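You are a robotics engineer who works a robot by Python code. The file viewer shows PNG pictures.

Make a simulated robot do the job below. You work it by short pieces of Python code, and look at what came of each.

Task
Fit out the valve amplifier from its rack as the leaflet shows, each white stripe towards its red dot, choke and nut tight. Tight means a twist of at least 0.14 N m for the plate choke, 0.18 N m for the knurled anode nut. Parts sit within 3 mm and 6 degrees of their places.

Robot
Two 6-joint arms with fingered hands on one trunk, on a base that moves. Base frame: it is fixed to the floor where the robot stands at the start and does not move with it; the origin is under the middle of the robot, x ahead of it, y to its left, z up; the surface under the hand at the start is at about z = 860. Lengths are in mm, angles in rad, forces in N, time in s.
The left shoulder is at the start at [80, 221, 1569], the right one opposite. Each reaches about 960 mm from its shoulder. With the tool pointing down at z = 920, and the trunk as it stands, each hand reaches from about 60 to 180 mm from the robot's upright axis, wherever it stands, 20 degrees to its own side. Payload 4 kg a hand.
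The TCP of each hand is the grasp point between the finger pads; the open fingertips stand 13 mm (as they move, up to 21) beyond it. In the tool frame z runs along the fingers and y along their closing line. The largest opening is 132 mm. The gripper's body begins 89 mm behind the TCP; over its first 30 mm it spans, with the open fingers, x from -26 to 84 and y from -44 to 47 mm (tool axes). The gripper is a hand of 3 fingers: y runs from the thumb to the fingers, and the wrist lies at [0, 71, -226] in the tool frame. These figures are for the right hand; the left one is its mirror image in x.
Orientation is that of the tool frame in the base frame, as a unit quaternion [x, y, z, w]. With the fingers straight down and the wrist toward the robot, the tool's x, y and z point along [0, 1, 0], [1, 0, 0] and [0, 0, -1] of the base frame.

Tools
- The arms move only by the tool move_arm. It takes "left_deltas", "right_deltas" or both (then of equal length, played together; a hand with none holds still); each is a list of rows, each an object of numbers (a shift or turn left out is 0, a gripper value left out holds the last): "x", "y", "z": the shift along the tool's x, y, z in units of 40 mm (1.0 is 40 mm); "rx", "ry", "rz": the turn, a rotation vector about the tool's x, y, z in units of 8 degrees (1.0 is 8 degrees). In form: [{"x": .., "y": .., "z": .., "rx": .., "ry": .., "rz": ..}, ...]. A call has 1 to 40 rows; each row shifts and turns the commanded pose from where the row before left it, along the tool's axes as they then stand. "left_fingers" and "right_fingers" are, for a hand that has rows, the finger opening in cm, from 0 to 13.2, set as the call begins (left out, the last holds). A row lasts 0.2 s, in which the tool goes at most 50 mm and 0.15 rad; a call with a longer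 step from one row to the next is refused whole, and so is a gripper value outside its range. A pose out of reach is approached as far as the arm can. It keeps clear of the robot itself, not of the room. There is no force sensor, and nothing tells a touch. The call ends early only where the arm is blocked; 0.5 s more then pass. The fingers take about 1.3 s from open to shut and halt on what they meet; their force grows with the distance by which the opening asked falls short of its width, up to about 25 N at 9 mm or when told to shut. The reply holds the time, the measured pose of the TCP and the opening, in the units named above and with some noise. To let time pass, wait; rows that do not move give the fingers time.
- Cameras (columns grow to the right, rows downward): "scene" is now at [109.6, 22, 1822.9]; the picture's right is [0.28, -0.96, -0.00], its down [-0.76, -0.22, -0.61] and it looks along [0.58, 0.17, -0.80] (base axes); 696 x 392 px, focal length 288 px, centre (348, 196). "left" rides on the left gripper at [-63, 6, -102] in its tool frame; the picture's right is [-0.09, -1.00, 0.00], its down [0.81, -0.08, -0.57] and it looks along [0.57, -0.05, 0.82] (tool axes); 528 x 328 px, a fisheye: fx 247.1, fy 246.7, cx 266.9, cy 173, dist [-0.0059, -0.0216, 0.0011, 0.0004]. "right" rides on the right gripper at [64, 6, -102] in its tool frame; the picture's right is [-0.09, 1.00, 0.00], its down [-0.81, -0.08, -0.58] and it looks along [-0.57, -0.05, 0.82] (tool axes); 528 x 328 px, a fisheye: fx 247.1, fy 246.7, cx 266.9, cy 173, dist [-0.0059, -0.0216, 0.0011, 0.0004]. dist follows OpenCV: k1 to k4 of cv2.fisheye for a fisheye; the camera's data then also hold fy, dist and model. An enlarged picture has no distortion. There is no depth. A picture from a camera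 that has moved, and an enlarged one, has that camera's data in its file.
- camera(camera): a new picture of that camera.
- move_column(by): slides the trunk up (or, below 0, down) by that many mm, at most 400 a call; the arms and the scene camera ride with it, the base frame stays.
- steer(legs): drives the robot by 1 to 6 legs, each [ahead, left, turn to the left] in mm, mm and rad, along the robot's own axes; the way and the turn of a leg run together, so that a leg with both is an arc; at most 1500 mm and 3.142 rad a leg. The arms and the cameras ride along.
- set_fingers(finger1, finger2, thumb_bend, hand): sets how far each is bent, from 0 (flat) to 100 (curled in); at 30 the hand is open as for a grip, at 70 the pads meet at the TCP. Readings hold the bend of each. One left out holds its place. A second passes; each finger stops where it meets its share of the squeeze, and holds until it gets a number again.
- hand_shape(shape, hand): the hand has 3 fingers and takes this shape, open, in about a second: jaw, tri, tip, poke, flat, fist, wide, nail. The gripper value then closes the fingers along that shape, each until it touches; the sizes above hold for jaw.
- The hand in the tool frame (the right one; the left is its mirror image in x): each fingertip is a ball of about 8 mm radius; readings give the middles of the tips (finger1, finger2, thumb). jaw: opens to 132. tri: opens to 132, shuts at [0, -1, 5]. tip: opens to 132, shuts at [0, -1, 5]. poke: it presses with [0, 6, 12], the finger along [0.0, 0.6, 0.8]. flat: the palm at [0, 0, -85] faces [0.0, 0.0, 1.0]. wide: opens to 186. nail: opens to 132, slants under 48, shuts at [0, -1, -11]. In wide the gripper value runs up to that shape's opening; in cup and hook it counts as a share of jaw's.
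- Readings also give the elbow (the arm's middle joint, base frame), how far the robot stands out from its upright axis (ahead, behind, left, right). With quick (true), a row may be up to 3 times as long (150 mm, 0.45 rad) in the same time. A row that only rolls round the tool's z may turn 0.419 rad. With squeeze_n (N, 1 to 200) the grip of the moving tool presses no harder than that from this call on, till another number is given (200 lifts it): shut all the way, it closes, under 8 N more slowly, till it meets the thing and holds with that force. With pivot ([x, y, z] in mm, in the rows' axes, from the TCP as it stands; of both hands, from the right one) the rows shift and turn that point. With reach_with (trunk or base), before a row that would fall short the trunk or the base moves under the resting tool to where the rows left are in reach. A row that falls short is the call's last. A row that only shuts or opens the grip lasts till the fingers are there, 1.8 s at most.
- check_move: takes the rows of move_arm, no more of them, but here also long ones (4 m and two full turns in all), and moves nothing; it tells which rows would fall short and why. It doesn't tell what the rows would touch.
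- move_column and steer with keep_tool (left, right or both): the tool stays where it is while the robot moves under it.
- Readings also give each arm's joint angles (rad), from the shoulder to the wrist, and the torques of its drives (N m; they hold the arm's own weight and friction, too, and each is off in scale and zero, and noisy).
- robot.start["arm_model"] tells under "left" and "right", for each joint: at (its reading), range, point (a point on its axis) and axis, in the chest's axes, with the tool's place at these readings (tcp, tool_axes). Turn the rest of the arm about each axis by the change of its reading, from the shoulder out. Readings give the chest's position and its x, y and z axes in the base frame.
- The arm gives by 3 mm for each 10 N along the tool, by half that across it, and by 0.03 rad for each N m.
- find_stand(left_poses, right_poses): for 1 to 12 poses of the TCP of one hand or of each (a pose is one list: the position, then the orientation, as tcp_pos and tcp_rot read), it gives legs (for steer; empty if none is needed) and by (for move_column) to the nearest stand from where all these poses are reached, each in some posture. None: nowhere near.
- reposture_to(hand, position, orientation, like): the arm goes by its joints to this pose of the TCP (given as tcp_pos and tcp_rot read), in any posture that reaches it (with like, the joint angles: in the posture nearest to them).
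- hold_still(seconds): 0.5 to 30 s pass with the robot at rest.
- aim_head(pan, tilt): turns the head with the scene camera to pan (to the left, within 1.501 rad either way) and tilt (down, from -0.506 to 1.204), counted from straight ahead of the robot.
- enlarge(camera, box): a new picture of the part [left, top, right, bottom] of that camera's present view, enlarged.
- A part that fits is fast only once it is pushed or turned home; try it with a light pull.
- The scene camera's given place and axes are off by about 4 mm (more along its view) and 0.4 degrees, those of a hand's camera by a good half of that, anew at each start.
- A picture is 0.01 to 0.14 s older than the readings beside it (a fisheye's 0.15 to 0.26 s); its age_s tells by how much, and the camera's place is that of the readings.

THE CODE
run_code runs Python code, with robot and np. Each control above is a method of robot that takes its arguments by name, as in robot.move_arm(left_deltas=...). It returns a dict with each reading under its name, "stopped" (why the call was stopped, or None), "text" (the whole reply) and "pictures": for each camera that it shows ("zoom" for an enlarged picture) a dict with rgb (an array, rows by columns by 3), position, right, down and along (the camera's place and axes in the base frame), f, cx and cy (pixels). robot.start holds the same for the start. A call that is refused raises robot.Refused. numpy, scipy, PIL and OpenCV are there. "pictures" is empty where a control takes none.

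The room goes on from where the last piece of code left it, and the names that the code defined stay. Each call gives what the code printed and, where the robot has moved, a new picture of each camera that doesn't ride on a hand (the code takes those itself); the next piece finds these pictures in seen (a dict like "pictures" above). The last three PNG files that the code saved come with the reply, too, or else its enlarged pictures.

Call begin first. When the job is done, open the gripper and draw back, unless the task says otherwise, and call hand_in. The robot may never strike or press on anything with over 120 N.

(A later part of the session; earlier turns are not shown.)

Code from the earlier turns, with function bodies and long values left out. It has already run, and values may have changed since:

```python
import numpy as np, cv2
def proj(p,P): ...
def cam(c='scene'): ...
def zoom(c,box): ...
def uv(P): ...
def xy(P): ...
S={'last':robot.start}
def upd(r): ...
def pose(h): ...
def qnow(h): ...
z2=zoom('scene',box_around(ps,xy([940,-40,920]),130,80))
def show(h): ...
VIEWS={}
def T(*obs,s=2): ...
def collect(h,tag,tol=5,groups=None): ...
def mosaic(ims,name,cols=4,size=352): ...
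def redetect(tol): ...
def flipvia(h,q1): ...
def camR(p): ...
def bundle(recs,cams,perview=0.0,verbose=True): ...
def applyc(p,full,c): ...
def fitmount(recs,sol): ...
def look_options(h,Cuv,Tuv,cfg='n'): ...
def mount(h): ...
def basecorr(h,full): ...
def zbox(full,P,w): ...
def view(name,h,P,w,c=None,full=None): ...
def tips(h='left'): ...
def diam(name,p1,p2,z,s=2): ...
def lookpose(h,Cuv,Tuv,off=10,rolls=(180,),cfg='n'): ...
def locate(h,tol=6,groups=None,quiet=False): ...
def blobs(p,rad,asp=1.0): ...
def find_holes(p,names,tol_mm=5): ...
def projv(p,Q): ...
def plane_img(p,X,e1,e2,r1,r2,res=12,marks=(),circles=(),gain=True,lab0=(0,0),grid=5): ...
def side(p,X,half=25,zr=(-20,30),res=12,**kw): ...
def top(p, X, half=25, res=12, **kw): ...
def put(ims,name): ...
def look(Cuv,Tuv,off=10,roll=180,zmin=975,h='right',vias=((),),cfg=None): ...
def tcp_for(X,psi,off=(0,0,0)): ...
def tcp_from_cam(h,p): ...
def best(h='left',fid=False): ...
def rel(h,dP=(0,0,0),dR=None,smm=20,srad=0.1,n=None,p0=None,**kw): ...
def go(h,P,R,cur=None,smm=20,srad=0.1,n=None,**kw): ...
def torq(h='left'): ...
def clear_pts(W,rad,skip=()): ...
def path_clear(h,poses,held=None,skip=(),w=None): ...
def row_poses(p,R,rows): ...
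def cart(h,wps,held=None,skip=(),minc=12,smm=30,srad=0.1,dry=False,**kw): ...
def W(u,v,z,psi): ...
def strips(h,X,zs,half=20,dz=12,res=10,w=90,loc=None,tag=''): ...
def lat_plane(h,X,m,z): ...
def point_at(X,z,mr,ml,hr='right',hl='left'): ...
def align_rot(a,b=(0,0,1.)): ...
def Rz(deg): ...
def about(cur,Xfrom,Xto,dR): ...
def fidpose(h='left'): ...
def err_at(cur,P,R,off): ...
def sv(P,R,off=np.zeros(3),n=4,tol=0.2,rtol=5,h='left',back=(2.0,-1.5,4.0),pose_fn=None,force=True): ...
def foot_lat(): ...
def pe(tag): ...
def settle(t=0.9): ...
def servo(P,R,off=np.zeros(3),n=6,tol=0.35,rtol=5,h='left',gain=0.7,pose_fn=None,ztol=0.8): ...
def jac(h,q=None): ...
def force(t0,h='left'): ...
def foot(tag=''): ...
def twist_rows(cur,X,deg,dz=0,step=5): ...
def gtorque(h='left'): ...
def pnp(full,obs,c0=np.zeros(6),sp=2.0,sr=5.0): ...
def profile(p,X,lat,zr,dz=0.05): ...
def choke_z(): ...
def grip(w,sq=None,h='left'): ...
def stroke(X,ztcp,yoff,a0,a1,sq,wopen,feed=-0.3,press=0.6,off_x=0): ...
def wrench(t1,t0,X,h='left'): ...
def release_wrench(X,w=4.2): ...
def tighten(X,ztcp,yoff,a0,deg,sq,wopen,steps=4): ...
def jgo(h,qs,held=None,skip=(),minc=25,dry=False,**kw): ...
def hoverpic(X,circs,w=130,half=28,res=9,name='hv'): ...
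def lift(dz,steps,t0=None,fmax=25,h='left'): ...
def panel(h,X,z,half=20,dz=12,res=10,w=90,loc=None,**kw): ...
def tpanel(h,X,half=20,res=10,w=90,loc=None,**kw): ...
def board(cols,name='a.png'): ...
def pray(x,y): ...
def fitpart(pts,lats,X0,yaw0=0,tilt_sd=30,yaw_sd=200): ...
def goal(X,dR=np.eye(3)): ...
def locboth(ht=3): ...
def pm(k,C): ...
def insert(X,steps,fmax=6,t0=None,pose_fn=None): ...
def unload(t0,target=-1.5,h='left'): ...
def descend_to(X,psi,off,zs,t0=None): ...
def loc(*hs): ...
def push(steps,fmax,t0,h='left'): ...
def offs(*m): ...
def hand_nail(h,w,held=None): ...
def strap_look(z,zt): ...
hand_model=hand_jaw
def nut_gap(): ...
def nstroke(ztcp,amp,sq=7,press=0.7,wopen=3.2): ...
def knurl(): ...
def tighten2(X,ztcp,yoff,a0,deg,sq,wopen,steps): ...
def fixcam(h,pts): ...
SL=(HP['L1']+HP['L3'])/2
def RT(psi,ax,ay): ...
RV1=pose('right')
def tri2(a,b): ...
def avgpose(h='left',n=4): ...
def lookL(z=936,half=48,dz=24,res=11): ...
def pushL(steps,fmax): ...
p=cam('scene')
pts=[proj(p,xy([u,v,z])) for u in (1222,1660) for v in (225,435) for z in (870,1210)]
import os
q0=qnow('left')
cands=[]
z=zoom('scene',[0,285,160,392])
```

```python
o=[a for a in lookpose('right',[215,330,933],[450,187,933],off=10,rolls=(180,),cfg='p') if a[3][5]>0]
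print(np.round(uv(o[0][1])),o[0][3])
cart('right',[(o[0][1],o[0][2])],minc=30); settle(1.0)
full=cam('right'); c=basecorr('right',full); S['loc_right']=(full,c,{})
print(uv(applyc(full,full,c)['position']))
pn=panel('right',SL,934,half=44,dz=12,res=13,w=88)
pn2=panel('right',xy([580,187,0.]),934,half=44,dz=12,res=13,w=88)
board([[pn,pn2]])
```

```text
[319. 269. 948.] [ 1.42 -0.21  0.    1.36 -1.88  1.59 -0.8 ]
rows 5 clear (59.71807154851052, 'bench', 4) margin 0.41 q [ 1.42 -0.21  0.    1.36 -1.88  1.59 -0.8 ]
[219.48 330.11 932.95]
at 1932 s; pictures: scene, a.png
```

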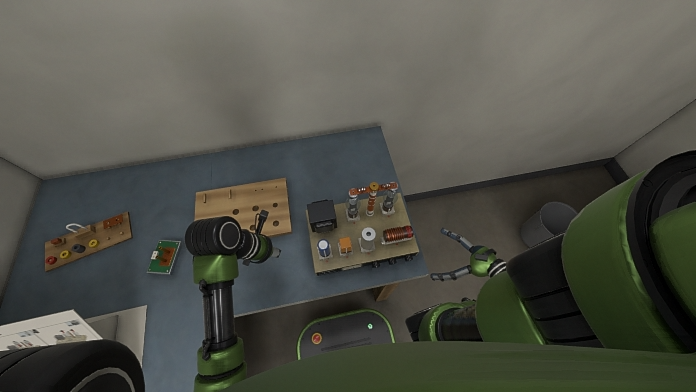

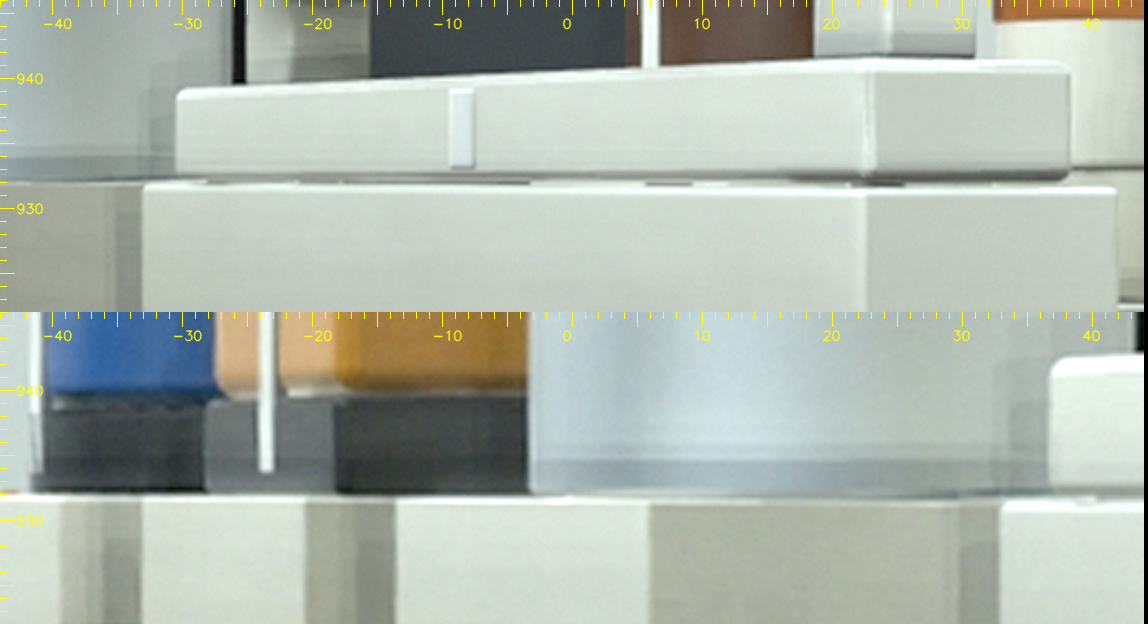

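```python
cart('right',[RV1,(RV1[0]+xy([-70,50,60.]),RV1[1])],minc=30); settle(0.5)
jgo('left',[[-0.05,-0.5,0,2.45,0.4,-1.85,1.2]],minc=40); settle(0.4)
grip(13.2); upd(robot.hold_still(seconds=2))
for h in ('left','right'):
    p,R=pose(h); Mx=hand_model(h,132); print(h,np.round(uv(p)),S['last'][h+'_grip_width'],clear_pts(p+Mx[:,:3]@R.T,Mx[:,3],()))
z=zoom('scene',[285,165,435,290]); z2=zoom('scene',[20,160,310,300]); put([z['rgb']],'a.png'); put([z2['rgb']],'b.png')
```

```text
rows 9 clear (66.95297553753736, 'chassis', 0) margin 0.19 q [ 1.68 -0.32  0.    2.02 -2.1   1.71 -0.57]
jgo rows 2 clear (137.61931208909925, 'BLUE', 0)
Traceback (most recent call last):
  File "code185", line 2, in <module>
    jgo('left',[[-0.05,-0.5,0,2.45,0.4,-1.85,1.2]],minc=40); settle(0.4)
                                                             ~~~~~~^^^^^
  File "code53", line 2, in settle
    def settle(t=0.9): upd(robot.hold_still(seconds=t))
                           ~~~~~~~~~~~~~~~~^^^^^^^^^^^
Refused: 0.4 is not a number from 0.5 to 30
at 1936 s; pictures: scene
```

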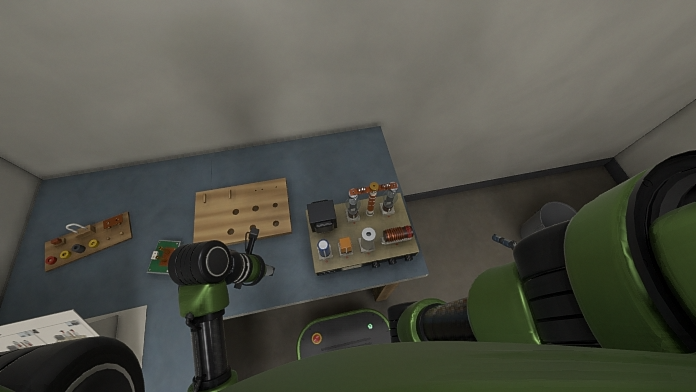

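```python
grip(13.2); upd(robot.hold_still(seconds=2))
for h in ('left','right'):
    p,R=pose(h); Mx=hand_model(h,132); print(h,np.round(uv(p)),S['last'][h+'_grip_width'],clear_pts(p+Mx[:,:3]@R.T,Mx[:,3],()))
z=zoom('scene',[270,170,470,283]); z2=zoom('scene',[20,150,310,313]); put([z['rgb']],'a.png'); put([z2['rgb']],'b.png')
```

```text
left [ 859.  224. 1100.] 132.2 (130.40057405309292, 'BLUE')
right [ 244.  342. 1066.] 132.2 (192.35555834286444, 'chassis')
at 1939 s; pictures: scene, a.png, b.png
```

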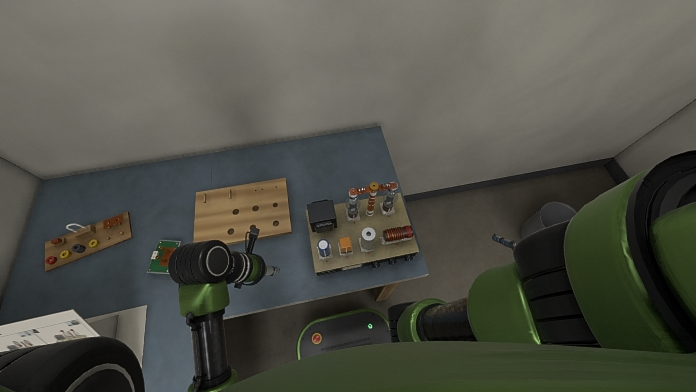

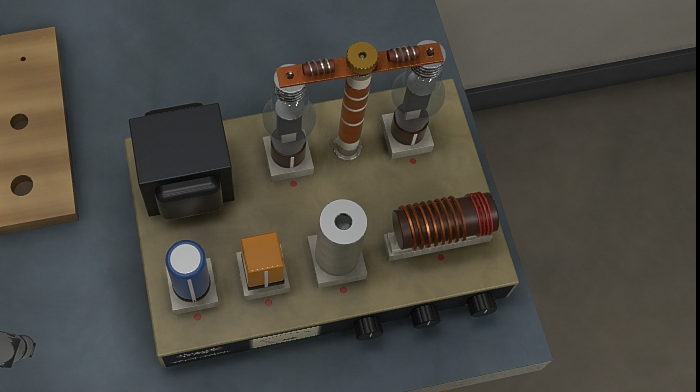

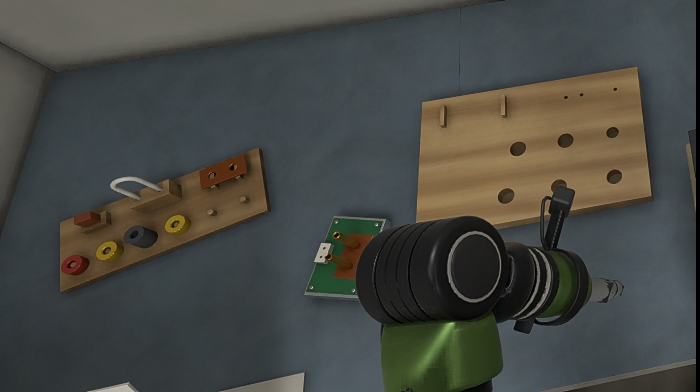

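Request:
hand_in()

```text
Handed in.
```

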